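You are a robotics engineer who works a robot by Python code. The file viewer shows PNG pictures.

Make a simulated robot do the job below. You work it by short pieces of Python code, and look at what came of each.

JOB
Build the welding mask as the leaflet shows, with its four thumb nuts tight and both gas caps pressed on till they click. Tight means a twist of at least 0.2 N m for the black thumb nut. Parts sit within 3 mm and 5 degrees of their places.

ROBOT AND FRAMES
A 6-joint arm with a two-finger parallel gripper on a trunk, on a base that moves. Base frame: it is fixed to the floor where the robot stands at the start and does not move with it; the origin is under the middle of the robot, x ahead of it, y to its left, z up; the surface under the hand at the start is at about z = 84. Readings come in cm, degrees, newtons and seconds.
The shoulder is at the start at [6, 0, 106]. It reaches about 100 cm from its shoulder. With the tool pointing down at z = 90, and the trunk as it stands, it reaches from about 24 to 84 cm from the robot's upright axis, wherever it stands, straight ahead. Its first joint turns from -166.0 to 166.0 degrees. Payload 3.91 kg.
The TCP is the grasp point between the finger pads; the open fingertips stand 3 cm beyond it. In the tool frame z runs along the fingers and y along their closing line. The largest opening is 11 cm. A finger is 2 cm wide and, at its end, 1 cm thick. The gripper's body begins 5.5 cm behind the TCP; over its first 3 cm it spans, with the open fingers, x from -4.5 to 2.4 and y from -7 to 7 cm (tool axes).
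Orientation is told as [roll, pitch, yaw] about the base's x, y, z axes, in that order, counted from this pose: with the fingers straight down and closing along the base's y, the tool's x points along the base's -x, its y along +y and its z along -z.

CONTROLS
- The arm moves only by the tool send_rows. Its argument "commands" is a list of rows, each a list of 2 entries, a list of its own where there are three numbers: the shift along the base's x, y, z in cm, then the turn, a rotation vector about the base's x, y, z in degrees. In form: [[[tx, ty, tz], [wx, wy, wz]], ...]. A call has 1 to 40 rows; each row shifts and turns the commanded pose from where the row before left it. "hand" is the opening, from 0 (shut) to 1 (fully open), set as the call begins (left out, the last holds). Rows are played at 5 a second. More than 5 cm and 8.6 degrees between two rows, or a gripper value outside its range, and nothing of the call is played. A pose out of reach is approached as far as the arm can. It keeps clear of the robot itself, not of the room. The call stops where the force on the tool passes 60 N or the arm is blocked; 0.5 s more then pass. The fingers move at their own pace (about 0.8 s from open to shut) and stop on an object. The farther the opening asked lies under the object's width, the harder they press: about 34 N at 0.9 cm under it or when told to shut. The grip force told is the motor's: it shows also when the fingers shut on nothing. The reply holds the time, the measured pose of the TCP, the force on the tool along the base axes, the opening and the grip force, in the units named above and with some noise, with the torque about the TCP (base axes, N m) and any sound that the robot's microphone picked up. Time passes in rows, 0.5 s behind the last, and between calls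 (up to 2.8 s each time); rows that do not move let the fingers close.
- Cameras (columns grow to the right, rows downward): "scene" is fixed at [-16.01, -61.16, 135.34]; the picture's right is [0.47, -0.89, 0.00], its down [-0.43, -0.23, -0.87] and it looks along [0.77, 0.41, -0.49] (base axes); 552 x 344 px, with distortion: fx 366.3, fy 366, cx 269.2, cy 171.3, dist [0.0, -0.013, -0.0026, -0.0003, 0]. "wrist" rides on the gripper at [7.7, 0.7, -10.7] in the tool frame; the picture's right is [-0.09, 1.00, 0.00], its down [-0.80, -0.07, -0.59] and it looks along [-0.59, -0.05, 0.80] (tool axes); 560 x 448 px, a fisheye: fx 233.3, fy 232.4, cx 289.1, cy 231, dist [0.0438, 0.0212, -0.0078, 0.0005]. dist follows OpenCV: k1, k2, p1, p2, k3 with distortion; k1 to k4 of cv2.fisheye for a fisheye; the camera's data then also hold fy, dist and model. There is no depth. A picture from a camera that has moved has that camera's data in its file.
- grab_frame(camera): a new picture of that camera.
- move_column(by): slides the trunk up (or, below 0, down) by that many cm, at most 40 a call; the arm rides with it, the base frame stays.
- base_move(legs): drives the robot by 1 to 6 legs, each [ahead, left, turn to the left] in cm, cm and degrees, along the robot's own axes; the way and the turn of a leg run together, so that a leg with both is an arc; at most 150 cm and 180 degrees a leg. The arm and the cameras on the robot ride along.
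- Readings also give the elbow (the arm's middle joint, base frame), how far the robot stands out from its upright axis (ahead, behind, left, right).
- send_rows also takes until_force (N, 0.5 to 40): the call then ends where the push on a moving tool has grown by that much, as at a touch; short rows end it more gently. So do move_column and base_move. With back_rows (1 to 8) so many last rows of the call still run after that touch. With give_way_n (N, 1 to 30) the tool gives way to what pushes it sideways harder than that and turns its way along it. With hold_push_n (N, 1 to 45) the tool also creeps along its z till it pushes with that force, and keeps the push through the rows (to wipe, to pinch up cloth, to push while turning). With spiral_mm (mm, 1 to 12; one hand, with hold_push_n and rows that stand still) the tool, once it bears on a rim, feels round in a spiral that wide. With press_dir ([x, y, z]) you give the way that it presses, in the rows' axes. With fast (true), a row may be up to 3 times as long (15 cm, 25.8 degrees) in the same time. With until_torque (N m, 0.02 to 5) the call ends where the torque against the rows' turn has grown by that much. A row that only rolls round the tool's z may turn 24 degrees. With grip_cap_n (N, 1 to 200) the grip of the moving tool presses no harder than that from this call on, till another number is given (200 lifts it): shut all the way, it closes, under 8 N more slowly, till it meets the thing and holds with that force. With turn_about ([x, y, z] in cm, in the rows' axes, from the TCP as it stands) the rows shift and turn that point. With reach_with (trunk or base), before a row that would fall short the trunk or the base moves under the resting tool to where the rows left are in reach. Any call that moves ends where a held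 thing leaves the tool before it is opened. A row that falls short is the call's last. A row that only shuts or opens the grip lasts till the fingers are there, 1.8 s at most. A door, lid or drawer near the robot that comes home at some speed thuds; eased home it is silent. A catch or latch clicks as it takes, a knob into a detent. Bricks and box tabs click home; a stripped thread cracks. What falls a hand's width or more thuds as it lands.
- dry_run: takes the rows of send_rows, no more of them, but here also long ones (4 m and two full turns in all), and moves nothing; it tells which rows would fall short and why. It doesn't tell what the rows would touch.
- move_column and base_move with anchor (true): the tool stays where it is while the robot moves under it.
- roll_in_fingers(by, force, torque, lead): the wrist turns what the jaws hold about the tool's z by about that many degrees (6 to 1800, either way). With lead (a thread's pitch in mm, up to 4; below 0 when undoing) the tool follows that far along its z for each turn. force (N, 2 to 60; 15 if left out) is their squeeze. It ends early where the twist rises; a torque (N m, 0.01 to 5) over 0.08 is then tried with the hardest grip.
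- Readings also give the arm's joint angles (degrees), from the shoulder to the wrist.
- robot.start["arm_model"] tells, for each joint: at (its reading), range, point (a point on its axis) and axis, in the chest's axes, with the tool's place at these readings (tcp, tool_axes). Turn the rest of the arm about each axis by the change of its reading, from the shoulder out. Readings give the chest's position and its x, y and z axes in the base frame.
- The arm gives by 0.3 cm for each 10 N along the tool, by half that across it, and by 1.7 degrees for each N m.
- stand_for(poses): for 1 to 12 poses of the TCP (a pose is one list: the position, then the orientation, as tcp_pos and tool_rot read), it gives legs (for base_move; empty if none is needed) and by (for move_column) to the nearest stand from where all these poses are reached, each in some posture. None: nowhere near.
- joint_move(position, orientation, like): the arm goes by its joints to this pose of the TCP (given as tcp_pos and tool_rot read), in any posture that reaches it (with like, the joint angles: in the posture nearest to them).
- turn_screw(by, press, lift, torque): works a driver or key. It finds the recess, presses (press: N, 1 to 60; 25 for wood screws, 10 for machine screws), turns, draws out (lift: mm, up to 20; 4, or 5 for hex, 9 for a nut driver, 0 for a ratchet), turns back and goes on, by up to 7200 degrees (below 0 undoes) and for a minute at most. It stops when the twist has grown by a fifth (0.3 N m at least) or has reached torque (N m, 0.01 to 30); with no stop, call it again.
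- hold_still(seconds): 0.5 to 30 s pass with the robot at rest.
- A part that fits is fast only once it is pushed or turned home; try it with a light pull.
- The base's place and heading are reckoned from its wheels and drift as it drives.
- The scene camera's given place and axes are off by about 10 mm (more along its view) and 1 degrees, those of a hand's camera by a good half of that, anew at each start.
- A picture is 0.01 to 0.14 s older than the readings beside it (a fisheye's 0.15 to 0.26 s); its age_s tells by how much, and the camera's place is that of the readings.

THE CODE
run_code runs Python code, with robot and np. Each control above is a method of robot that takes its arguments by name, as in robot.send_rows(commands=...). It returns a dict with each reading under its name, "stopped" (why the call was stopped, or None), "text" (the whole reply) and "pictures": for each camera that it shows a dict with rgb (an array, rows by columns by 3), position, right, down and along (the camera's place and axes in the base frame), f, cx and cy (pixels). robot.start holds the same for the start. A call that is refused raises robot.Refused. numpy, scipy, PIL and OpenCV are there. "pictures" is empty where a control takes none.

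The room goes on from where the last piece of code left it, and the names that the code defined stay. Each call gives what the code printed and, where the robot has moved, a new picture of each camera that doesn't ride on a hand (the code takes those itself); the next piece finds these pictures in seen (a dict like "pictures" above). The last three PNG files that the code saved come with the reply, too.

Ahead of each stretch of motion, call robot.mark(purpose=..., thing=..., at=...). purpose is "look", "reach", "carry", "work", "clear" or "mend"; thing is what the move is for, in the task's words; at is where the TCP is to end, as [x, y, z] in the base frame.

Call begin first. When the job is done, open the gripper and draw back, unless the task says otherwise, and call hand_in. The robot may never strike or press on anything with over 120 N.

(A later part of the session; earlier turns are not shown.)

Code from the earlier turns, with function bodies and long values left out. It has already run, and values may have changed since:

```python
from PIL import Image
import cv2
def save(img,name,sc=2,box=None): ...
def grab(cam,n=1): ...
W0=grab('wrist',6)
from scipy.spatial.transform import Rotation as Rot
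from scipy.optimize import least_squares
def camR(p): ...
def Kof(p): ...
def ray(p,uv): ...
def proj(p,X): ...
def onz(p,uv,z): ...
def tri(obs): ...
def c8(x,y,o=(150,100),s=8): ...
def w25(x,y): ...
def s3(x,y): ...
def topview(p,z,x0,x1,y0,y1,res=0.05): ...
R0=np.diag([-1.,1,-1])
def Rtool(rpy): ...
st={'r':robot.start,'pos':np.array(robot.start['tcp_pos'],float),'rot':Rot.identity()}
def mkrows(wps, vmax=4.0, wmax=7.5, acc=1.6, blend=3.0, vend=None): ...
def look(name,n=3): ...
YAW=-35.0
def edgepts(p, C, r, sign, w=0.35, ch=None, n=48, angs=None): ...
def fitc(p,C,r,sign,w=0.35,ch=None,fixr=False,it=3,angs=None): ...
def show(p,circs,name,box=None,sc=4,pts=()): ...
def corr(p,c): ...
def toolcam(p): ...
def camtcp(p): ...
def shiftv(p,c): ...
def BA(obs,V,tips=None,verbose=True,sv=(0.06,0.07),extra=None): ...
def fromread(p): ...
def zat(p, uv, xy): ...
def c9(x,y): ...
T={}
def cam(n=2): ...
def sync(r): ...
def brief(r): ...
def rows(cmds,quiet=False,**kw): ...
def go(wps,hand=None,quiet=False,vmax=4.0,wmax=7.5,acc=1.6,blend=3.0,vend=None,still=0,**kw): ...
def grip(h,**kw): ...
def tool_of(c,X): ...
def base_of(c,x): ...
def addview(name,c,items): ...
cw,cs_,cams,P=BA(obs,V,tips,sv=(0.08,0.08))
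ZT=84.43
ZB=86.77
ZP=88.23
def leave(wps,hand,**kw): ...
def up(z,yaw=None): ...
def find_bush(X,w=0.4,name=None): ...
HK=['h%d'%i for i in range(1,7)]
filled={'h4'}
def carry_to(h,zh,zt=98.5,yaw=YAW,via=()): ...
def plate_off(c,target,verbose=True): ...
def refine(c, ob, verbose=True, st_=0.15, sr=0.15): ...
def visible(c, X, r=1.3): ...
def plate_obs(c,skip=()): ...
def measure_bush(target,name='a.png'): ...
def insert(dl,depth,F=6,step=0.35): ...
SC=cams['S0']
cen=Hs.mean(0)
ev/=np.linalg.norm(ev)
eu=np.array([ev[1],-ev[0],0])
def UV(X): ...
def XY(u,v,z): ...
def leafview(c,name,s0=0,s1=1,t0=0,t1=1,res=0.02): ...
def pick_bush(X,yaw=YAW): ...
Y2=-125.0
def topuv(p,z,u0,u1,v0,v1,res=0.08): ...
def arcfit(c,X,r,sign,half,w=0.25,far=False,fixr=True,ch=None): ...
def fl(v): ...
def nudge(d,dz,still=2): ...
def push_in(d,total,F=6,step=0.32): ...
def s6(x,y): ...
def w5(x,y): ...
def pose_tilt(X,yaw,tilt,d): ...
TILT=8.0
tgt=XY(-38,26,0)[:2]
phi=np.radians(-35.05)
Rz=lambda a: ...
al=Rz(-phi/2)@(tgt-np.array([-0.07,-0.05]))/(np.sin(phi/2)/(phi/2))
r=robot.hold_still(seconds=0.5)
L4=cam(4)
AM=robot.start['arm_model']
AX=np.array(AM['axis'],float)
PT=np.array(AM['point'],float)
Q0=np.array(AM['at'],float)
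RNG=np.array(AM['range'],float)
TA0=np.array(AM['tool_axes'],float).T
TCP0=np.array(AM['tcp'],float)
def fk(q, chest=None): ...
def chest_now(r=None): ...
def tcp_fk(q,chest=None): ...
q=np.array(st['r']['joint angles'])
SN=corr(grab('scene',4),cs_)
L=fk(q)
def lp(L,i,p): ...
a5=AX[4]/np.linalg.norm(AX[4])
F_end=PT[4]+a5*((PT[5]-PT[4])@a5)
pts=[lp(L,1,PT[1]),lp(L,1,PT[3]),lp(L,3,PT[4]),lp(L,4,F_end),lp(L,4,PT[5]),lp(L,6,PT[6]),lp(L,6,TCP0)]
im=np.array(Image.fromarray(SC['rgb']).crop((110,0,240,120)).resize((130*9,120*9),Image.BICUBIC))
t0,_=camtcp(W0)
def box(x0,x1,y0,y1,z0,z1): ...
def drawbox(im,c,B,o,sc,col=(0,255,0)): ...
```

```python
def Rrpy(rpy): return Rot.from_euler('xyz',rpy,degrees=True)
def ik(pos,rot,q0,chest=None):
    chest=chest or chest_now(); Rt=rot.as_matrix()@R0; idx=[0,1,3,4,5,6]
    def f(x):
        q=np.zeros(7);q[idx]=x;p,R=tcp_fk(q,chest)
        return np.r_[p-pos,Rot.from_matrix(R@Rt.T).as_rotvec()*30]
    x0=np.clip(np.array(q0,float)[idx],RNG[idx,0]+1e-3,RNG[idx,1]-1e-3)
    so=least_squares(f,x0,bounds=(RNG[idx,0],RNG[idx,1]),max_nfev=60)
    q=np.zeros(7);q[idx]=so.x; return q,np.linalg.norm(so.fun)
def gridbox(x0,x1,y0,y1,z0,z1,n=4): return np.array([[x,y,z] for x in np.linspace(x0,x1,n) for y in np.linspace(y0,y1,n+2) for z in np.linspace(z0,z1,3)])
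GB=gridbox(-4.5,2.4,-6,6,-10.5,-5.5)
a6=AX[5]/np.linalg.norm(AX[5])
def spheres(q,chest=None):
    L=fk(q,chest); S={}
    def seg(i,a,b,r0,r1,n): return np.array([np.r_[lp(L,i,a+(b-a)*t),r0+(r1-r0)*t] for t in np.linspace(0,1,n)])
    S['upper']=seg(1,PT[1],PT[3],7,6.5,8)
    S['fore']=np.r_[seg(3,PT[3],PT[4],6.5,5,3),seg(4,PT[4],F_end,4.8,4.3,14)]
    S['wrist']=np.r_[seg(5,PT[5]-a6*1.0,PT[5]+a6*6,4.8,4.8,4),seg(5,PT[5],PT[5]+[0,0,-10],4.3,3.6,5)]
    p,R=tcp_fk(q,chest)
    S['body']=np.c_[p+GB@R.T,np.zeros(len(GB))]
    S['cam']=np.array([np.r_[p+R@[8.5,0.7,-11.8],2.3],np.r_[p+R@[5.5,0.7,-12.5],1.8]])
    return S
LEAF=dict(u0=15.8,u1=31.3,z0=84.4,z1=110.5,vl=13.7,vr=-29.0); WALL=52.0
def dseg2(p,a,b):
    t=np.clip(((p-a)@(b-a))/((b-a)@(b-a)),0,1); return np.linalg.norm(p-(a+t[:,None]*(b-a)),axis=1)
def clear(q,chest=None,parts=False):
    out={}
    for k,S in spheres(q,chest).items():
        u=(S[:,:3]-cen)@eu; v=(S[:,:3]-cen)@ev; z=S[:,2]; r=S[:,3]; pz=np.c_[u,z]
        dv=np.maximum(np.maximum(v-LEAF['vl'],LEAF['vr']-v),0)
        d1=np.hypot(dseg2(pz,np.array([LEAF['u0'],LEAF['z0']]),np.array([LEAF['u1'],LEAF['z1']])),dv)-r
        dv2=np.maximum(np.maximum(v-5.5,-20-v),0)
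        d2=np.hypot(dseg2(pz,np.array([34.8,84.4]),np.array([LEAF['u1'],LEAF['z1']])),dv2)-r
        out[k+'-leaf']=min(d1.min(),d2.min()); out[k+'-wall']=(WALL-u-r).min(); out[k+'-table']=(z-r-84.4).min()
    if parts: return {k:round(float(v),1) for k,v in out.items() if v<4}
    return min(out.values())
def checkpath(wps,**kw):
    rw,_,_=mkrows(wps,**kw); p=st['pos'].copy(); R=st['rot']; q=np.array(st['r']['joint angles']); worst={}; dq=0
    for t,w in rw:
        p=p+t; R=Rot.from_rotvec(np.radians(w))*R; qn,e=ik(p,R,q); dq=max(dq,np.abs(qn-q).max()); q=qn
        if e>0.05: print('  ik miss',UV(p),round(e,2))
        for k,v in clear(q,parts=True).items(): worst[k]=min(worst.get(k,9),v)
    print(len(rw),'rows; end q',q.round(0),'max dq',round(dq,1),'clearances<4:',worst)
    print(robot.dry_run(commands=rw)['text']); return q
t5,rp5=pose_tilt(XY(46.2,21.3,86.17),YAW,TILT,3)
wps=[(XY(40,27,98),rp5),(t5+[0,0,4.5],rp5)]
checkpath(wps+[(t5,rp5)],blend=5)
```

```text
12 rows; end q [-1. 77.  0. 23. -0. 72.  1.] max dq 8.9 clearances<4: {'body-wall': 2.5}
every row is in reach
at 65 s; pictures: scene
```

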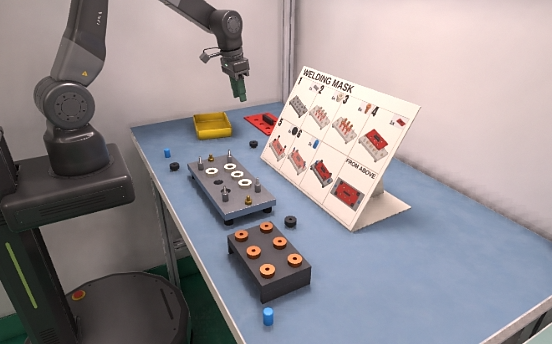

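```python
robot.mark(purpose='reach',thing='white bush',at=fl(t5))
go(wps,blend=5,vmax=3.2,vend=0.9,still=2,hand=0.42)
L5=cam(4); save(L5['rgb'],'a.png',2.5); print(st['r']['joint angles'],st['r']['chest position'],UV(st['pos']))
Image.fromarray(topuv(L5,ZT,20,65,-30,65)).save('b.png')
```

```text
t 68.4 tcp [102.47 -23.78  93.45] [ -0.2  -8.1 -35. ] F [-0.2, -0.1, 0.1] M [0.04, -0.02, -0.02] gap 4.58 grip 0.1 stopped None
   ['mean force: [0.01, -0.11, 0.09]']
[-0.7, 74.0, 0.0, 22.0, -0.2, 75.7, 0.8] [36.69, 28.98, 106.02] [45.86 21.37 93.45]
at 68 s; pictures: scene, a.png, b.png
```

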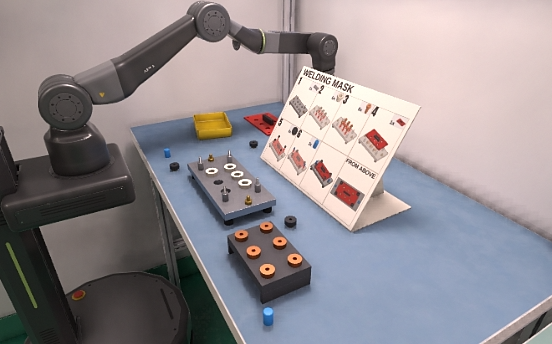

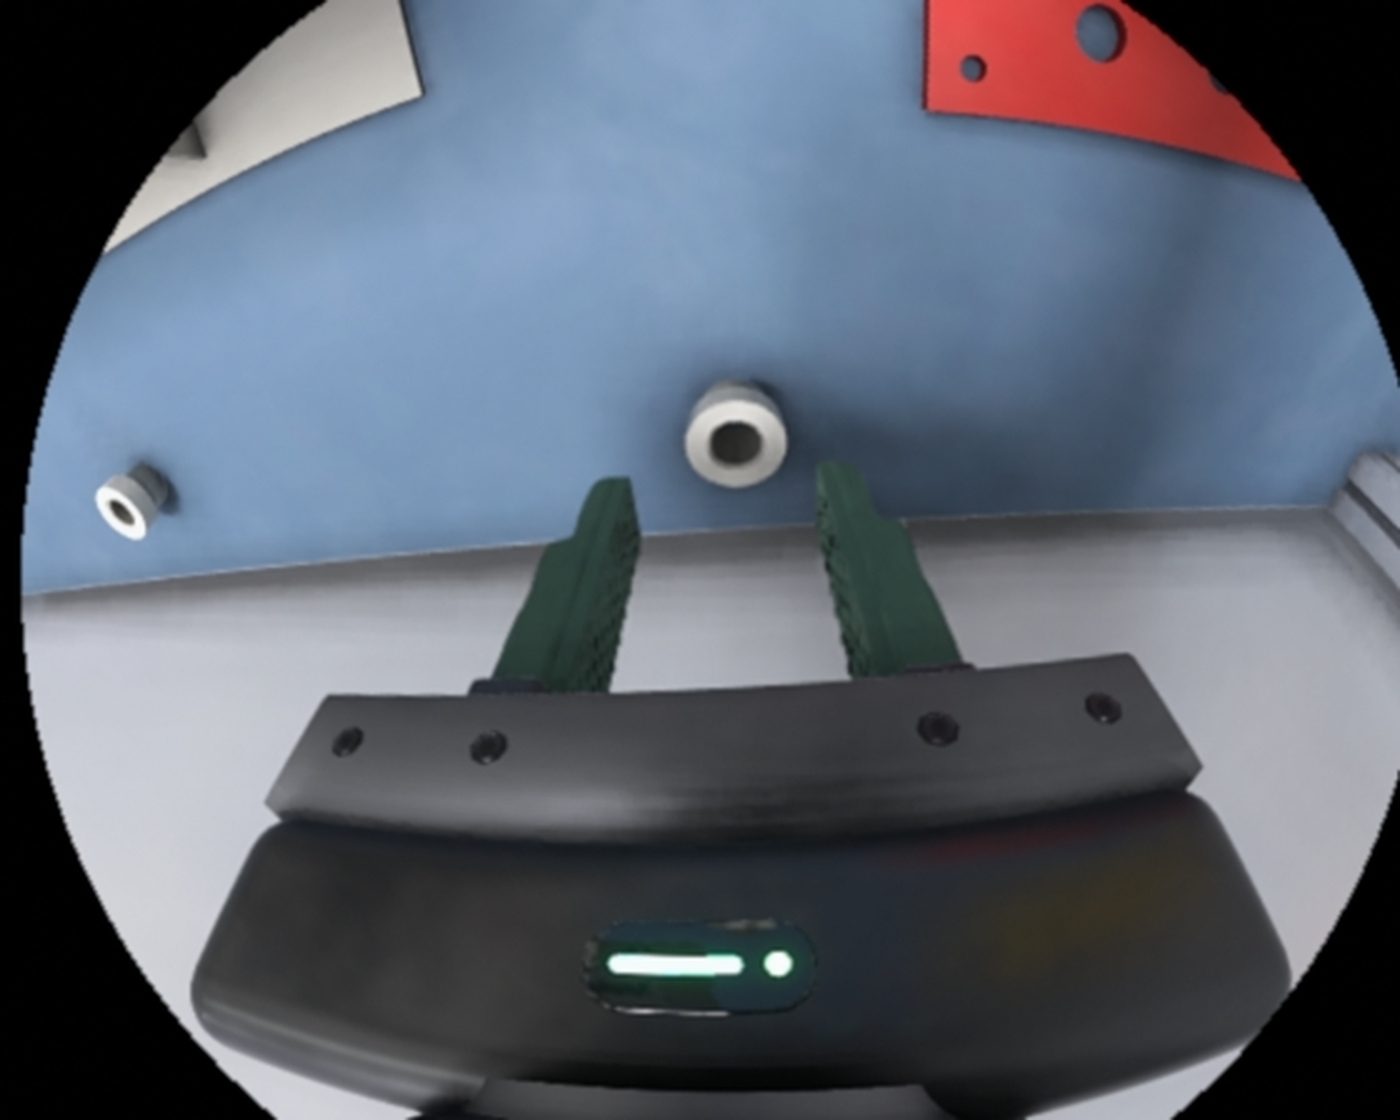

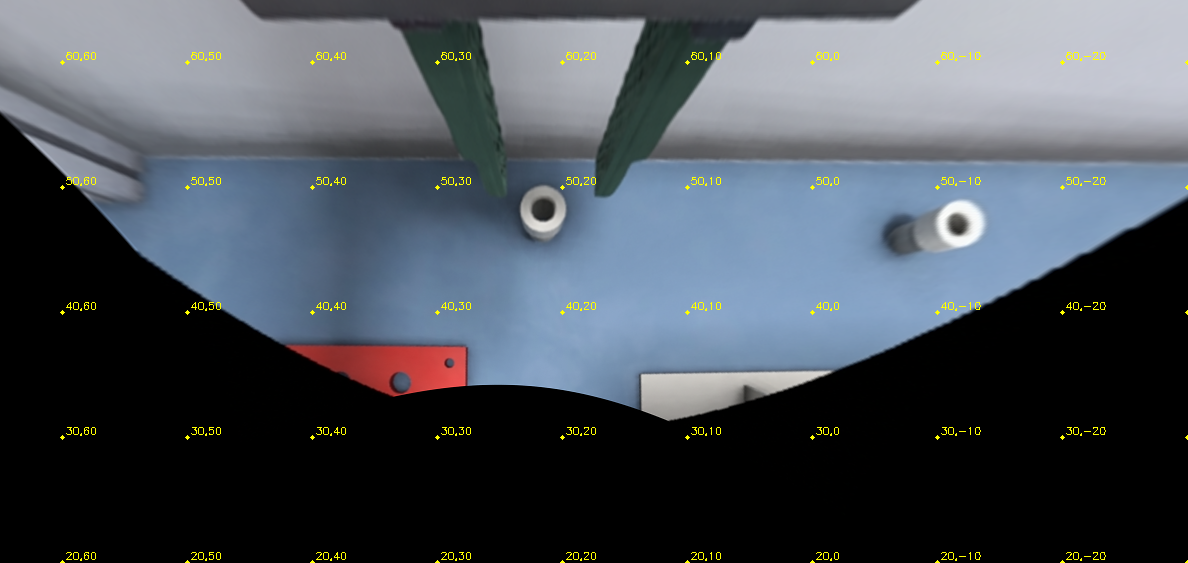

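```python
X5,c=find_bush(onz(L5,w25(736,442),ZB),name='a.png'); print(UV(X5))
f=fitc(c,onz(c,w25(122,511),ZB),1.6,-1,0.35); X6=f[0]; print('b6',UV(X6),f[1:3])
print('leaf back corner',UV(onz(c,w25(424,95),84.6)),'strut',UV(onz(c,w25(206,156),84.6)),'red',UV(onz(c,w25(928,110),84.8)))
def rot_side(az,tilt,spin=0):
    # tool leans so that it points toward azimuth az (deg, bench frame: 0 = away from robot, -90 = to the right); spin 0 = camera on top
    a=np.radians(az+np.degrees(np.arctan2(eu[1],eu[0]))); t=np.radians(tilt)
    f=np.array([np.cos(a),np.sin(a),0]); z=f*np.sin(t)+np.array([0,0,-np.cos(t)]); x=f*np.cos(t)+np.array([0,0,np.sin(t)])
    R=np.c_[x,np.cross(z,x),z]@Rot.from_euler('z',spin,degrees=True).as_matrix()
    return Rot.from_matrix(R@R0),z
qn=np.array(st['r']['joint angles']); Rc,tc_=chest_now()
res=[]
for du,dv,dz in((0,0,0),(4,0,0),(4,7,0),(4,-8,0),(4,0,6),(0,0,6)):
  ch=(Rc,tc_+du*eu+dv*ev+[0,0,dz]); best=[]
  for az in(-50,-60,-70,-80,-90):
    for tilt in(40,48,56,64):
        R,z=rot_side(az,tilt); p=np.r_[X6[:2],86.6]-3*z
        q,e=ik(p,R,[15,75,0,25,70,80,120],ch)
        if e>0.05: q,e=ik(p,R,[15,75,0,25,70,80,-120],ch)
        if e<0.05: best.append((round(clear(q,ch),1),az,tilt,q.round(0).tolist(),clear(q,ch,True)))
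  best.sort(key=lambda x:-x[0]); print((du,dv,dz))
  for b in best[:4]: print('   ',b)
```

```text
bore (array([103.41, -24.11,  86.77]), np.float64(0.8230134785975127), np.float64(0.011576180154733828)) flange (array([103.49, -24.16,  86.77]), np.float64(1.5776309282390604), np.float64(0.005794479346338921)) tool [-0.01  0.29  6.75]
[46.82 21.64 86.77]
b6 [45.85 -7.41 86.77] (np.float64(1.641471347949636), np.float64(0.016071659933737825))
leaf back corner [35.13 13.91 84.6 ] strut [34.2   5.64 84.6 ] red [37.26 27.68 84.8 ]
(0, 0, 0)
    (np.float64(-3.8), -50, 48, [21.0, 72.0, 0.0, 38.0, 138.0, -32.0, 57.0], {'fore-leaf': -3.8, 'wrist-leaf': -2.6, 'body-leaf': 0.1})
    (np.float64(-3.9), -60, 40, [21.0, 76.0, 0.0, 28.0, 147.0, -48.0, 55.0], {'fore-leaf': -3.9, 'wrist-leaf': 0.7, 'body-leaf': 1.1, 'body-wall': 2.8})
    (np.float64(-3.9), -60, 56, [17.0, 75.0, 0.0, 35.0, 120.0, -41.0, 81.0], {'fore-leaf': -3.9, 'wrist-leaf': -0.2, 'body-leaf': 0.2, 'body-wall': 3.8, 'body-table': 3.2})
    (np.float64(-3.9), -70, 56, [15.0, 79.0, 0.0, 26.0, 122.0, -53.0, 83.0], {'fore-leaf': -3.9, 'wrist-leaf': 3.0, 'body-leaf': 1.5, 'body-wall': 2.5, 'body-table': 3.2})
(4, 0, 0)
    (np.float64(-3.6), -90, 64, [12.0, 84.0, 0.0, 17.0, 114.0, -74.0, 96.0], {'fore-leaf': -3.6, 'fore-wall': 1.2, 'wrist-wall': 0.8, 'body-wall': 0.1, 'body-table': 1.9})
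    (np.float64(-3.7), -80, 40, [19.0, 76.0, 0.0, 26.0, 141.0, -62.0, 75.0], {'fore-leaf': -3.7, 'wrist-wall': 3.9, 'body-wall': 0.9})
    (np.float64(-3.8), -60, 56, [17.0, 70.0, 0.0, 45.0, 113.0, -38.0, 89.0], {'fore-leaf': -3.8, 'wrist-leaf': 0.2, 'body-leaf': 0.2, 'body-wall': 3.8, 'body-table': 3.2})
    (np.float64(-3.8), -60, 64, [15.0, 72.0, 0.0, 46.0, 98.0, -40.0, 104.0], {'fore-leaf': -3.8, 'wrist-leaf': 0.4, 'body-leaf': 0.1, 'body-table': 1.9})
(4, 7, 0)
    (np.float64(-2.1), -90, 64, [17.0, 87.0, 0.0, 11.0, 115.0, -71.0, 90.0], {'fore-leaf': -2.1, 'fore-wall': 1.8, 'wrist-wall': 1.4, 'body-wall': 0.1, 'body-table': 1.9})
    (np.float64(-3.2), -80, 64, [18.0, 81.0, 0.0, 24.0, 111.0, -58.0, 93.0], {'fore-leaf': -3.2, 'body-leaf': 3.2, 'body-wall': 1.4, 'body-table': 1.9})
    (np.float64(-3.7), -70, 64, [19.0, 77.0, 0.0, 34.0, 106.0, -46.0, 95.0], {'fore-leaf': -3.7, 'wrist-leaf': 3.3, 'body-leaf': 1.1, 'body-wall': 2.8, 'body-table': 1.9})
    (np.float64(-3.8), -60, 56, [23.0, 73.0, 0.0, 39.0, 118.0, -34.0, 80.0], {'fore-leaf': -3.8, 'wrist-leaf': -0.2, 'body-leaf': 0.2, 'body-wall': 3.8, 'body-table': 3.2})
(4, -8, 0)
    (np.float64(-2.9), -80, 40, [13.0, 74.0, 0.0, 31.0, 139.0, -64.0, 82.0], {'fore-leaf': -2.9, 'wrist-wall': 4.0, 'body-wall': 0.9})
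    (np.float64(-3.0), -70, 40, [14.0, 70.0, 0.0, 39.0, 139.0, -54.0, 76.0], {'fore-leaf': -3.0, 'wrist-leaf': 3.8, 'body-leaf': 2.5, 'body-wall': 1.8})
    (np.float64(-3.5), -60, 40, [15.0, 68.0, 0.0, 45.0, 140.0, -44.0, 68.0], {'fore-leaf': -3.5, 'wrist-leaf': 1.3, 'body-leaf': 1.1, 'body-wall': 2.8})
    (np.float64(-3.5), -70, 48, [12.0, 71.0, 0.0, 41.0, 127.0, -53.0, 86.0], {'fore-leaf': -3.5, 'wrist-leaf': 3.4, 'body-leaf': 2.0, 'body-wall': 2.1})
(4, 0, 6)
    (np.float64(-2.9), -80, 40, [19.0, 81.0, 0.0, 24.0, 139.0, -59.0, 78.0], {'fore-leaf': -2.9, 'wrist-wall': 3.9, 'body-wall': 0.9})
    (np.float64(-3.0), -70, 40, [20.0, 78.0, 0.0, 32.0, 140.0, -49.0, 71.0], {'fore-leaf': -3.0, 'wrist-leaf': 3.8, 'body-leaf': 2.5, 'body-wall': 1.8})
    (np.float64(-3.5), -70, 48, [18.0, 78.0, 0.0, 34.0, 127.0, -47.0, 83.0], {'fore-leaf': -3.5, 'wrist-leaf': 3.3, 'body-leaf': 2.0, 'body-wall': 2.1})
    (np.float64(-3.6), -60, 40, [22.0, 76.0, 0.0, 38.0, 141.0, -39.0, 63.0], {'fore-leaf': -3.6, 'wrist-leaf': 1.4, 'body-leaf': 1.1, 'body-wall': 2.8})
(0, 0, 6)
    (np.float64(-3.6), -60, 56, [17.0, 81.0, 0.0, 32.0, 116.0, -39.0, 86.0], {'fore-leaf': -3.6, 'wrist-leaf': 0.1, 'body-leaf': 0.2, 'body-wall': 3.8, 'body-table': 3.2})
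    (np.float64(-3.7), -70, 64, [13.0, 86.0, 0.0, 24.0, 108.0, -52.0, 97.0], {'fore-leaf': -3.7, 'wrist-leaf': 3.3, 'body-leaf': 1.1, 'body-wall': 2.8, 'body-table': 1.9})
    (np.float64(-4.0), -60, 40, [21.0, 81.0, 0.0, 26.0, 145.0, -45.0, 58.0], {'fore-leaf': -4.0, 'wrist-leaf': 1.0, 'body-leaf': 1.1, 'body-wall': 2.8})
    (np.float64(-4.0), -80, 48, [16.0, 89.0, 0.0, 10.0, 132.0, -65.0, 79.0], {'fore-leaf': -4.0, 'body-leaf': 3.9, 'body-wall': 1.1})
at 68 s; pictures: a.png
```

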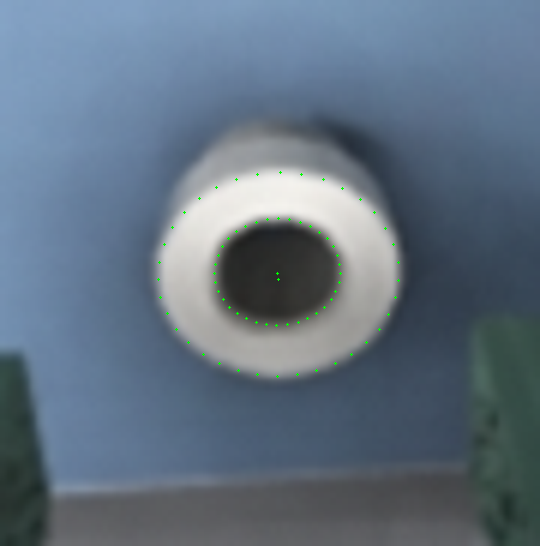

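```python
def search(ch,azs,tilts,seeds,spin=0,top=3):
  best=[]
  for az in azs:
    for tilt in tilts:
        R,z=rot_side(az,tilt,spin); p=np.r_[X6[:2],86.6]-3*z
        for s in seeds:
            q,e=ik(p,R,s,ch)
            if e<0.05:
                d=clear(q,ch,True); m=min([v for k,v in d.items() if 'leaf' in k]+[4]); best.append((m,az,tilt,q.round(0).tolist(),d)); break
  best.sort(key=lambda x:-x[0])
  for b in best[:top]: print('   ',b)
for du,dv,dz in((0,0,0),(4,0,0),(4,6,0),(4,-8,0),(4,0,-6)):
    print((du,dv,dz)); search((Rc,tc_+du*eu+dv*ev+[0,0,dz]),(-60,-70,-80,-90),(40,48,56,64),[[15,75,0,25,-60,60,-100]])
print('over the top')
for du,dv,dz in((4,-30,6.5),(4,-36,6.5),(4,-42,6.5),(4,-36,0),(9,-36,6.5)):
    print((du,dv,dz)); search((Rc,tc_+du*eu+dv*ev+[0,0,dz]),(-90,0,90,180),(0,6,12,20),[[0,60,0,40,0,80,0],[0,60,0,40,0,80,150],[0,60,0,40,0,80,-150]],spin=180)
```

```text
(0, 0, 0)
    (-0.3, -80, 64, [9.0, 89.0, 0.0, 27.0, -73.0, 63.0, -72.0], {'fore-leaf': -0.3, 'fore-table': 2.6, 'wrist-table': 2.6, 'body-leaf': 3.2, 'body-wall': 1.4, 'body-table': 1.9})
    (-0.7, -80, 56, [9.0, 87.0, 0.0, 25.0, -62.0, 62.0, -80.0], {'fore-leaf': -0.7, 'body-leaf': 3.5, 'body-wall': 1.2, 'body-table': 3.2})
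    (-1.5, -80, 48, [10.0, 87.0, 0.0, 21.0, -51.0, 64.0, -89.0], {'fore-leaf': -1.5, 'body-leaf': 3.9, 'body-wall': 1.1})
(4, 0, 0)
    (0.6, -90, 64, [8.0, 88.0, 0.0, 29.0, -70.0, 72.0, -68.0], {'fore-leaf': 0.6, 'fore-table': 2.8, 'wrist-wall': 1.0, 'wrist-table': 2.7, 'body-wall': 0.1, 'body-table': 1.9})
    (-0.1, -90, 56, [9.0, 86.0, 0.0, 29.0, -61.0, 70.0, -74.0], {'fore-leaf': -0.1, 'fore-wall': 3.7, 'wrist-wall': 1.1, 'body-wall': 0.1, 'body-table': 3.2})
    (-0.8, -80, 64, [10.0, 82.0, 0.0, 44.0, -78.0, 60.0, -62.0], {'fore-leaf': -0.8, 'fore-table': 3.1, 'wrist-table': 3.0, 'body-leaf': 3.2, 'body-wall': 1.4, 'body-table': 1.9})
(4, 6, 0)
    (2.3, -90, 64, [13.0, 91.0, 0.0, 22.0, -70.0, 69.0, -73.0], {'fore-leaf': 2.3, 'fore-wall': 3.7, 'fore-table': 2.6, 'wrist-wall': 1.1, 'wrist-table': 2.5, 'body-wall': 0.1, 'body-table': 1.9})
    (1.5, -90, 56, [13.0, 89.0, 0.0, 21.0, -60.0, 68.0, -80.0], {'fore-leaf': 1.5, 'fore-wall': 3.0, 'wrist-wall': 1.2, 'body-wall': 0.1, 'body-table': 3.2})
    (0.6, -80, 64, [14.0, 84.0, 0.0, 39.0, -79.0, 57.0, -66.0], {'fore-leaf': 0.6, 'fore-table': 2.9, 'wrist-table': 2.8, 'body-leaf': 3.2, 'body-wall': 1.4, 'body-table': 1.9})
(4, -8, 0)
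    (-1.4, -90, 64, [2.0, 86.0, 0.0, 34.0, -68.0, 76.0, -63.0], {'fore-leaf': -1.4, 'fore-table': 3.0, 'wrist-wall': 0.9, 'wrist-table': 2.9, 'body-wall': 0.1, 'body-table': 1.9})
    (-2.1, -90, 56, [3.0, 83.0, 0.0, 34.0, -60.0, 73.0, -68.0], {'fore-leaf': -2.1, 'wrist-wall': 1.0, 'body-wall': 0.1, 'body-table': 3.2})
    (-2.4, -80, 64, [3.0, 80.0, 0.0, 48.0, -76.0, 64.0, -58.0], {'fore-leaf': -2.4, 'fore-table': 3.2, 'wrist-table': 3.1, 'body-leaf': 3.2, 'body-wall': 1.4, 'body-table': 1.9})
(4, 0, -6)
    (0.7, -90, 64, [8.0, 82.0, 0.0, 32.0, -69.0, 73.0, -71.0], {'fore-leaf': 0.7, 'fore-wall': 4.0, 'fore-table': 2.7, 'wrist-wall': 1.0, 'wrist-table': 2.6, 'body-wall': 0.1, 'body-table': 1.9})
    (0.1, -90, 56, [9.0, 81.0, 0.0, 30.0, -60.0, 72.0, -77.0], {'fore-leaf': 0.1, 'fore-wall': 3.3, 'wrist-wall': 1.1, 'body-wall': 0.1, 'body-table': 3.2})
    (-0.4, -80, 64, [10.0, 76.0, 0.0, 46.0, -76.0, 61.0, -66.0], {'fore-leaf': -0.4, 'fore-table': 2.9, 'wrist-table': 2.8, 'body-leaf': 3.2, 'body-wall': 1.4, 'body-table': 1.9})
over the top
(4, -30, 6.5)
    (-0.2, 90, 6, [0.0, 79.0, 0.0, 27.0, 6.0, 74.0, -92.0], {'fore-leaf': -0.2, 'fore-wall': 1.6, 'wrist-wall': 1.1, 'body-wall': 0.1})
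    (-0.2, 90, 12, [2.0, 80.0, 0.0, 26.0, 12.0, 76.0, -95.0], {'fore-leaf': -0.2, 'fore-wall': 1.2, 'wrist-wall': 0.8, 'body-wall': 0.1})
    (-0.4, 0, 6, [-2.0, 75.0, 0.0, 38.0, -0.0, 61.0, 2.0], {'fore-leaf': -0.4, 'wrist-wall': 3.8, 'body-wall': 2.6, 'cam-leaf': 0.9})
(4, -36, 6.5)
    (0.0, 90, 12, [-2.0, 79.0, 0.0, 28.0, 13.0, 74.0, -91.0], {'fore-leaf': 0.0, 'fore-wall': 1.7, 'wrist-wall': 1.2, 'body-wall': 0.1})
    (-0.2, 90, 6, [-4.0, 78.0, 0.0, 29.0, 6.0, 73.0, -87.0], {'fore-leaf': -0.2, 'fore-wall': 2.1, 'wrist-wall': 1.3, 'body-wall': 0.1})
    (-0.2, 90, 20, [0.0, 79.0, 0.0, 26.0, 21.0, 76.0, -96.0], {'fore-leaf': -0.2, 'fore-wall': 1.2, 'wrist-wall': 0.8, 'body-wall': 0.1})
(4, -42, 6.5)
    (-0.1, 90, 12, [-7.0, 79.0, 0.0, 28.0, 12.0, 73.0, -87.0], {'fore-leaf': -0.1, 'fore-wall': 2.2, 'wrist-wall': 1.3, 'body-wall': 0.1})
    (-0.1, 90, 20, [-4.0, 79.0, 0.0, 27.0, 21.0, 74.0, -91.0], {'fore-leaf': -0.1, 'fore-wall': 1.7, 'wrist-wall': 1.2, 'body-wall': 0.1})
    (-0.4, 90, 6, [-9.0, 79.0, 0.0, 28.0, 6.0, 72.0, -83.0], {'fore-leaf': -0.4, 'fore-wall': 2.7, 'wrist-wall': 1.2, 'body-wall': 0.1})
(4, -36, 0)
    (-1.2, 90, 12, [-2.0, 74.0, 0.0, 27.0, 12.0, 79.0, -90.0], {'fore-leaf': -1.2, 'fore-wall': 1.9, 'wrist-wall': 1.3, 'body-wall': 0.1})
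    (-1.4, 90, 6, [-4.0, 73.0, 0.0, 28.0, 6.0, 78.0, -87.0], {'fore-leaf': -1.4, 'fore-wall': 2.2, 'wrist-wall': 1.3, 'body-wall': 0.1})
    (-1.5, 90, 20, [0.0, 74.0, 0.0, 26.0, 20.0, 80.0, -94.0], {'fore-leaf': -1.5, 'fore-wall': 1.4, 'wrist-wall': 1.0, 'body-wall': 0.1})
(9, -36, 6.5)
    (2.3, 90, 20, [0.0, 72.0, 0.0, 42.0, 22.0, 67.0, -99.0], {'fore-leaf': 2.3, 'fore-wall': 0.8, 'wrist-wall': 0.4, 'body-wall': 0.1})
    (2.2, 90, 12, [-3.0, 71.0, 0.0, 44.0, 13.0, 65.0, -93.0], {'fore-leaf': 2.2, 'fore-wall': 1.5, 'wrist-wall': 1.0, 'body-wall': 0.1})
    (1.9, 90, 6, [-5.0, 71.0, 0.0, 45.0, 7.0, 63.0, -88.0], {'fore-leaf': 1.9, 'fore-wall': 2.1, 'wrist-wall': 1.3, 'body-wall': 0.1})
at 68 s; pictures: none, as the robot has not moved
```

```python
X5=np.array([103.45,-24.13,86.77])
t5,rp5=pose_tilt([X5[0],X5[1],86.15],YAW,TILT,3)
go([(t5+[0,0,2.2],rp5),(t5,rp5)],vmax=1.5,vend=0.7,still=2)
c=cam(2); g=arcfit(c,X5,1.57,0,70,0.3,far=True,fixr=False); print(g[:3],tool_of(c,g[0]),UV(g[0]))
show(c,[g[:2]],'a.png',box=(230,130,355,240),sc=7)
```

```text
t 69.8 tcp [103.   -23.93  89.29] [ -0.1  -8.2 -34.9] F [0.1, -0.6, 0.8] M [-0.01, -0.01, -0.01] gap 4.58 grip 0.1 stopped None
   ['mean force: [0.07, 0.01, -0.19]']
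(array([103.44, -24.2 ,  86.77]), np.float64(1.5749671586217122), np.float64(0.006501945978721224)) [-0.16  0.03  2.57] [46.9  21.59 86.77]
at 70 s; pictures: scene, a.png
```

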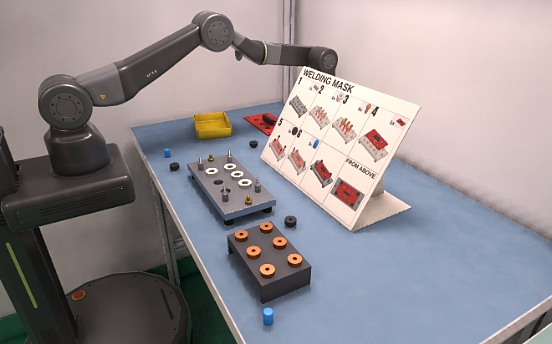

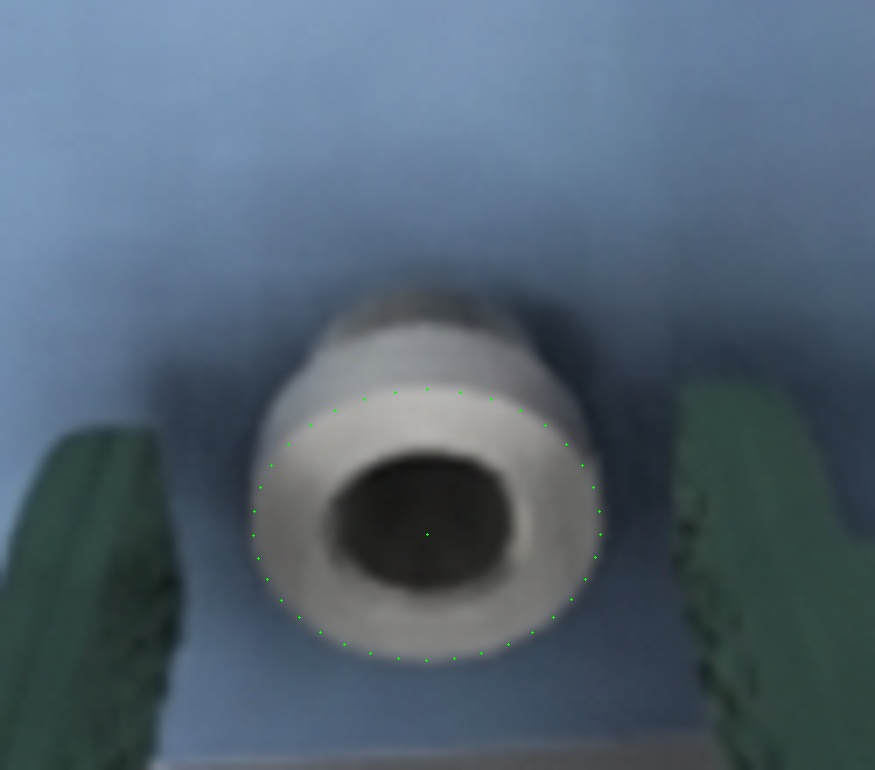

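```python
rows([[[0.02,-0.02,-0.24],[0,0,0]]],quiet=True)
r=grip(0.2); c=cam(2); g=arcfit(c,[103.44,-24.2,ZB],1.56,0,70,0.3,far=True,fixr=False); print(g[:3],tool_of(c,g[0]))
G5=dict(top=tool_of(c,g[0]),bot=tool_of(c,np.r_[g[0][:2],ZT-0.1]),rpy=c['rpy'].copy()); print(G5)
rpg=[float(c['rpy'][0]),float(c['rpy'][1]),YAW]
robot.mark(purpose='carry',thing='white bush',at=fl(XY(-2.6,0,91.4)))
wps=[(st['pos']+[0,0,4.5],rpg),(XY(40,27,98),rpg),(XY(14,24,99),rpg),(XY(-6.0,-1.5,99),rpg)]
checkpath(wps,blend=6)
```

```text
t 71.1 tcp [102.97 -24.03  89.15] [ -0.   -8.1 -35. ] F [-0.5, -0.3, -0.5] M [-0.07, 0.02, 0.0] gap 3.08 grip 30.7 stopped None
   ['mean force: [0.01, -0.01, 0.05]']
(array([103.4 , -24.34,  86.77]), np.float64(1.6000903529631814), np.float64(0.008430832506131303)) [-0.19  0.    2.43]
{'top': array([-0.19,  0.  ,  2.43]), 'bot': array([0.15, 0.  , 4.84]), 'rpy': array([ -0.03,  -8.07, -35.  ])}
20 rows; end q [ 40.  24.   0. 107.   8.  43. -46.] max dq 10.4 clearances<4: {'wrist-wall': 3.5, 'body-wall': 1.9}
every row is in reach
at 71 s; pictures: scene
```

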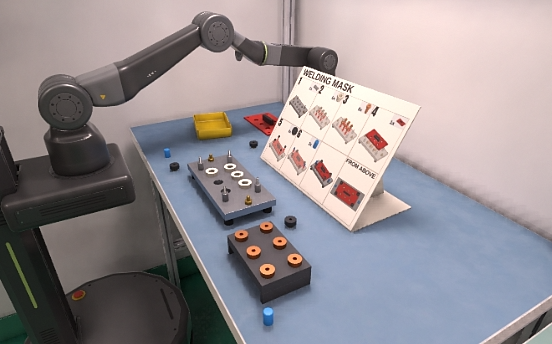

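```python
s=corr(grab('scene',4),cs_); save(s['rgb'],'a.png',6,(0,130,200,344))
def obst_pts():
    pts=[]
    for su in(-1,1):
        for sv in(-1,1):
            for z,r in((92.1,0.3),(91.2,0.3),(90.3,0.7)): pts.append(np.r_[XY(su*4.2,sv*8.55,z),r])
    for sv in(-1,1): pts.append(np.r_[XY(0,sv*12.15,90.2),0.4])
    for u in np.linspace(-6.4,6.4,7):
        for v in np.linspace(-13.5,13.5,13): pts.append(np.r_[XY(u,v,89.2 if abs(u)<4.5 and abs(v)<7 else 88.25),0])
    return np.array(pts)
OB=obst_pts()
def dbox(x,B): 
    B=np.array(B).reshape(3,2); return np.linalg.norm(np.maximum(np.maximum(B[:,0]-x,x-B[:,1]),0),axis=1)
def clear_plate(q,ch):
    p,R=tcp_fk(q,ch); x=(OB[:,:3]-p)@R
    out={'body':(dbox(x,[-4.5,2.4,-6,6,-10.5,-5.5])-OB[:,3]).min()}
    for k,S in spheres(q,ch).items():
        if k!='body': out[k]=(np.linalg.norm(S[:,None,:3]-OB[None,:,:3],axis=2)-S[:,None,3]-OB[None,:,3]).min()
    return {k:round(float(v),1) for k,v in out.items() if v<5}
Rc,tc_=chest_now(); print(UV(tc_))
ch=(Rc,XY(-38.83+3.3+0.3,26.27+6,106.02))
for tilt in(52,56,60):
  search(ch,(-82,-86,-90),(tilt,),[[15,75,0,25,-60,60,-100]])
for hk,v in(('h1',-4.75),('h2',0)):
  for az in(-90,-70,-50,-30):
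    R,z=rot_side(az,56); p=XY(-2.58,v,89.1)-3*z
    for sd in([45,30,0,120,-60,30,-100],[45,30,0,120,0,-30,170],[45,30,0,120,0,-30,-170]):
        q,e=ik(p,R,sd,ch)
        if e<0.05: print(hk,az,q.round(0),clear_plate(q,ch))
```

```text
[-38.29  26.82 106.02]
    (1.1, -90, 52, [13.0, 91.0, 0.0, 14.0, -54.0, 71.0, -86.0], {'fore-leaf': 1.1, 'fore-wall': 2.3, 'wrist-wall': 1.3, 'body-wall': 0.1, 'body-table': 3.9})
    (0.6, -86, 52, [13.0, 87.0, 0.0, 22.0, -56.0, 64.0, -84.0], {'fore-leaf': 0.6, 'wrist-wall': 2.5, 'body-wall': 0.5, 'body-table': 3.9})
    (0.1, -82, 52, [14.0, 85.0, 0.0, 29.0, -59.0, 59.0, -83.0], {'fore-leaf': 0.1, 'wrist-wall': 3.7, 'body-wall': 0.9, 'body-table': 3.9})
    (1.6, -90, 56, [13.0, 92.0, 0.0, 15.0, -59.0, 70.0, -82.0], {'fore-leaf': 1.6, 'fore-wall': 2.7, 'wrist-wall': 1.2, 'body-wall': 0.1, 'body-table': 3.2})
    (1.1, -86, 56, [13.0, 88.0, 0.0, 24.0, -62.0, 64.0, -80.0], {'fore-leaf': 1.1, 'wrist-wall': 2.5, 'body-wall': 0.6, 'body-table': 3.2})
    (0.5, -82, 56, [14.0, 85.0, 0.0, 31.0, -64.0, 59.0, -78.0], {'fore-leaf': 0.5, 'wrist-wall': 3.8, 'body-leaf': 4.0, 'body-wall': 1.0, 'body-table': 3.2})
    (1.9, -90, 60, [12.0, 92.0, 0.0, 16.0, -64.0, 70.0, -79.0], {'fore-leaf': 1.9, 'fore-wall': 3.1, 'wrist-wall': 1.2, 'body-wall': 0.1, 'body-table': 2.6})
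    (1.4, -86, 60, [13.0, 88.0, 0.0, 25.0, -67.0, 64.0, -76.0], {'fore-leaf': 1.4, 'wrist-wall': 2.5, 'body-wall': 0.6, 'body-table': 2.6})
    (0.7, -82, 60, [13.0, 86.0, 0.0, 32.0, -70.0, 59.0, -73.0], {'fore-leaf': 0.7, 'wrist-wall': 3.8, 'body-leaf': 3.8, 'body-wall': 1.1, 'body-table': 2.6})
h1 -90 [  41.   49.    0.  127. -128.   53.   -4.] {'body': 0.2, 'wrist': 1.4}
h1 -90 [ 31.  45.   0. 110.  78. -47. 151.] {'body': 0.2, 'wrist': 1.4}
h1 -70 [ 33.  46.   0. 120.  44. -45. 168.] {'body': 0.0, 'wrist': 1.9}
h2 -90 [  32.   48.    0.  131. -122.   56.    0.] {'body': -0.3, 'wrist': 1.6}
h2 -90 [ 24.  45.   0. 113.  82. -50. 154.] {'body': -0.3, 'wrist': 1.6}
h2 -70 [  49.   49.    0.  135. -160.   60.    2.] {'body': -0.3, 'wrist': 1.5}
h2 -70 [ 25.  46.   0. 124.  51. -49. 170.] {'body': -0.3, 'wrist': 1.5}
at 71 s; pictures: a.png
```

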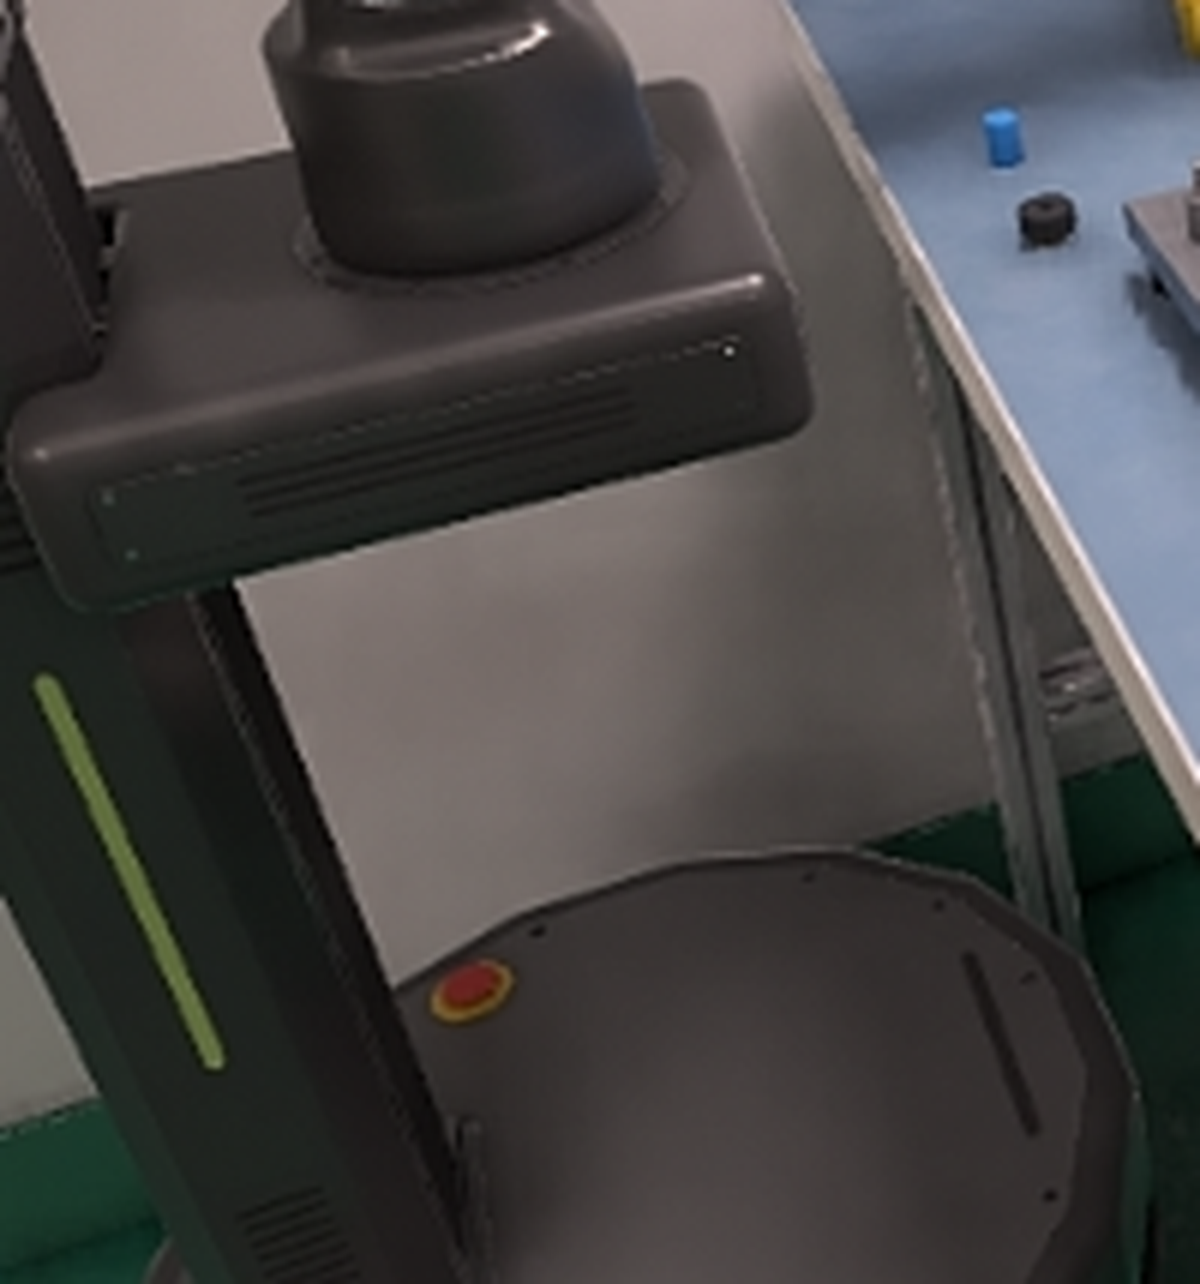

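```python
robot.mark(purpose='carry',thing='white bush',at=fl(XY(-3.2,-0.3,91.4)))
wps=[(st['pos']+[0,0,4.5],rpg),(XY(40,27,98),rpg),(XY(13,24,99),rpg),(XY(-3.2,-0.3,99),rpg),(XY(-3.2,-0.3,95.5),rpg)]
go(wps,blend=6,vmax=3.6,vend=1.0,still=2)
c=cam(3); save(c['rgb'],'a.png',2.5); L6=c; print(UV(st['pos']))
```

```text
t 76.2 tcp [ 49.79 -13.36  95.33] [  0.2  -7.8 -35.1] F [-0.4, -0.3, -0.8] M [0.01, -0.01, 0.01] gap 3.08 grip 30.6 stopped None
   ['mean force: [-0.03, 0.02, -0.68]']
[-3.26 -0.33 95.33]
at 76 s; pictures: scene, a.png
```

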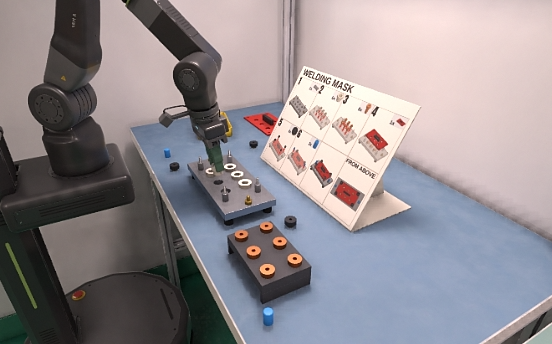

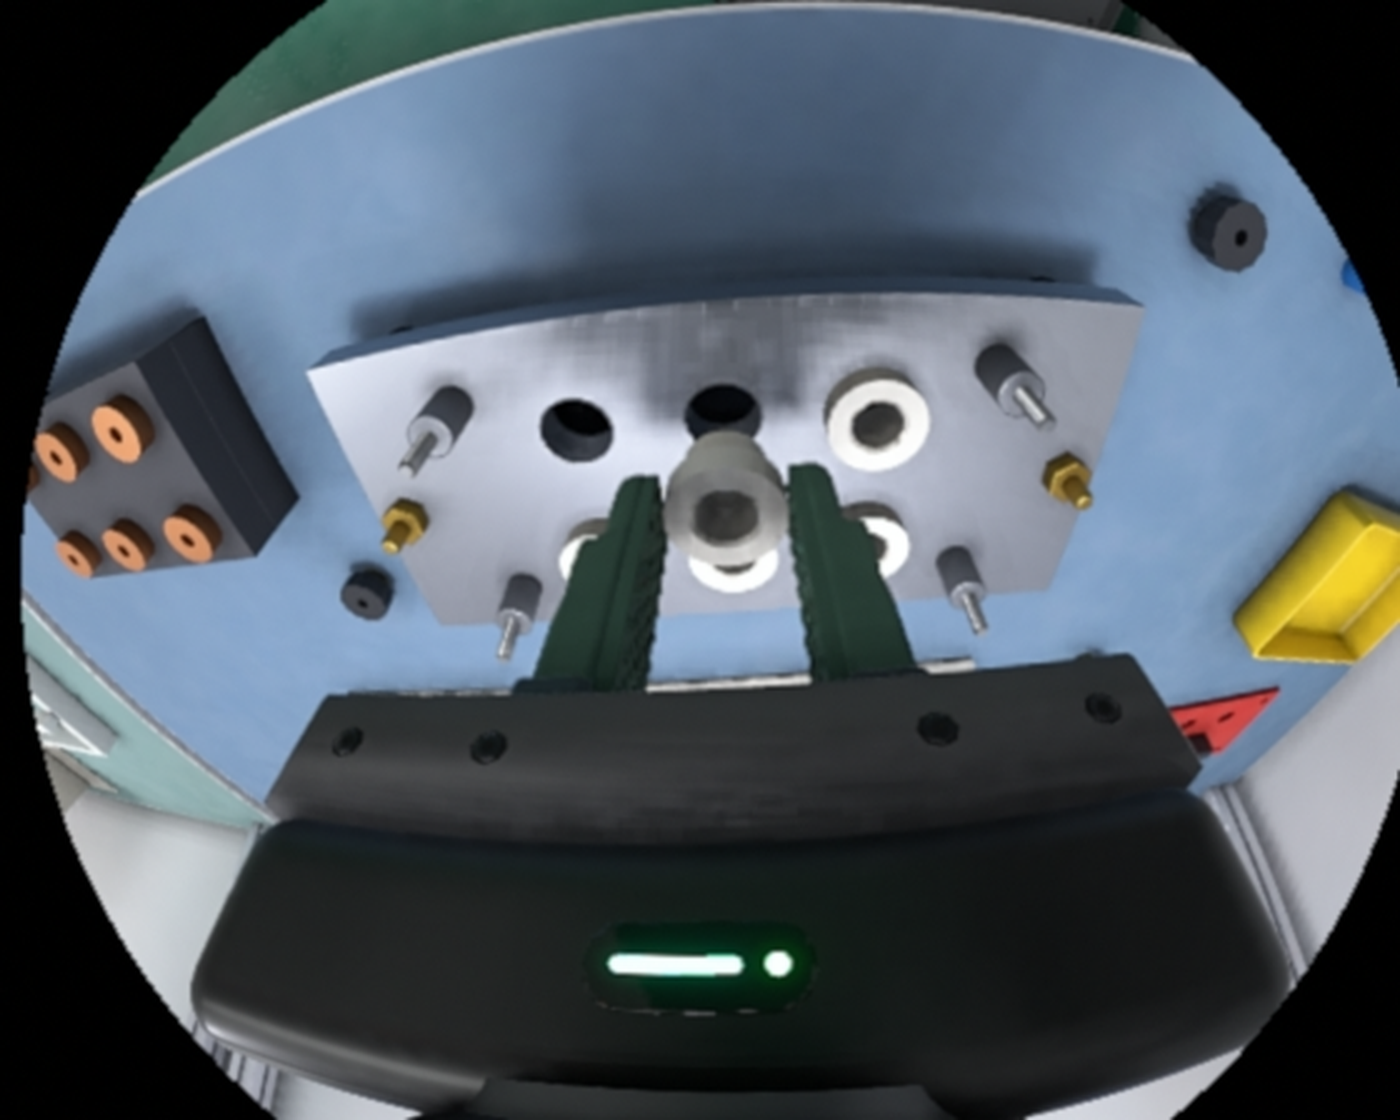

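```python
def featobs(c,d0=np.zeros(3),skip=(),cu=None,verbose=False):
    ob=[]
    for k in HK:
        if k in skip: continue
        X=P[k]+([0,0,0.92] if k in filled else 0)
        if not visible(c,X+d0,1.3): continue
        f=fitc(c,X+d0,0.85,1,0.4) if k in filled else fitc(c,X+d0,1.2,1,0.4)
        if verbose and f: print(k,f[0]-X,f[1:3])
        if f and f[2]<0.04: ob.append((X,proj(c,f[0]),0.6 if k in filled else 0.15))
    for k in(cu if cu is not None else rack):
        if not visible(c,P[k]+d0,0.6): continue
        f=fitc(c,P[k]+d0,0.36,1,0.3,[1,0,0])
        if verbose and f: print(k,f[0]-P[k],f[1:3])
        if f and f[2]<0.03 and 0.22<f[1]<0.48: ob.append((P[k],proj(c,f[0]),0.25))
    return ob
rack=['c%d'%i for i in range(1,7)]
d0=onz(c,w25(577,430),ZP)-P['h1']; print(d0)
ob=featobs(c,d0,['h2'],verbose=True)
f3=arcfit(c,P['h2']+d0,1.21,1,80,0.3); ob.append((P['h2'],proj(c,f3[0]),0.2))
cr=refine(c,ob,st_=1.0,sr=0.4)
f2=arcfit(cr,base_of(cr,G5['bot']),1.15,-1,45,0.25); print('stem',tool_of(cr,f2[0]),f2[2],'hole',tool_of(cr,P['h2']))
g=arcfit(cr,base_of(cr,G5['top']),1.56,0,60,0.2,far=True,fixr=False); print('top',tool_of(cr,g[0]),g[1:3])
dl=P['h2']-f2[0]; print(dl)
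show(cr,[f2[:2],(P['h2'],1.21),g[:2],(P['h1'],1.21),(P['h3']+[0,0,0.92],1.55)],'a.png',box=(200,130,390,240),sc=7)
```

```text
[-0.64  0.11 -0.  ]
c2 [-0.6   0.35 -0.  ] (np.float64(0.33567544491358875), np.float64(0.008465332725376418))
c3 [-0.58  0.3  -0.  ] (np.float64(0.3235250258940906), np.float64(0.005308545068627518))
c4 [-0.7   0.39 -0.  ] (np.float64(0.3375062897810727), np.float64(0.011347471008942567))
c5 [-0.67  0.33 -0.  ] (np.float64(0.33765632676897583), np.float64(0.011756181927018439))
c6 [-0.66  0.28 -0.  ] (np.float64(0.32650791880937996), np.float64(0.00664316364958073))
  pose fix [0.5  0.07 0.14 0.03 0.02 0.58] res px [[-0.0, -0.1], [-0.0, 0.1], [0.1, -0.0], [-0.0, -0.0], [0.0, 0.1], [0.0, -0.0]]
stem [ 0.18 -0.01  4.84] 0.006931057907404448 hole [ 0.68 -0.04  7.21]
top [-0.35  0.02  2.45] (np.float64(1.4423691433151054), np.float64(0.012514469479723012))
[-0.15  0.08 -2.41]
at 76 s; pictures: a.png
```

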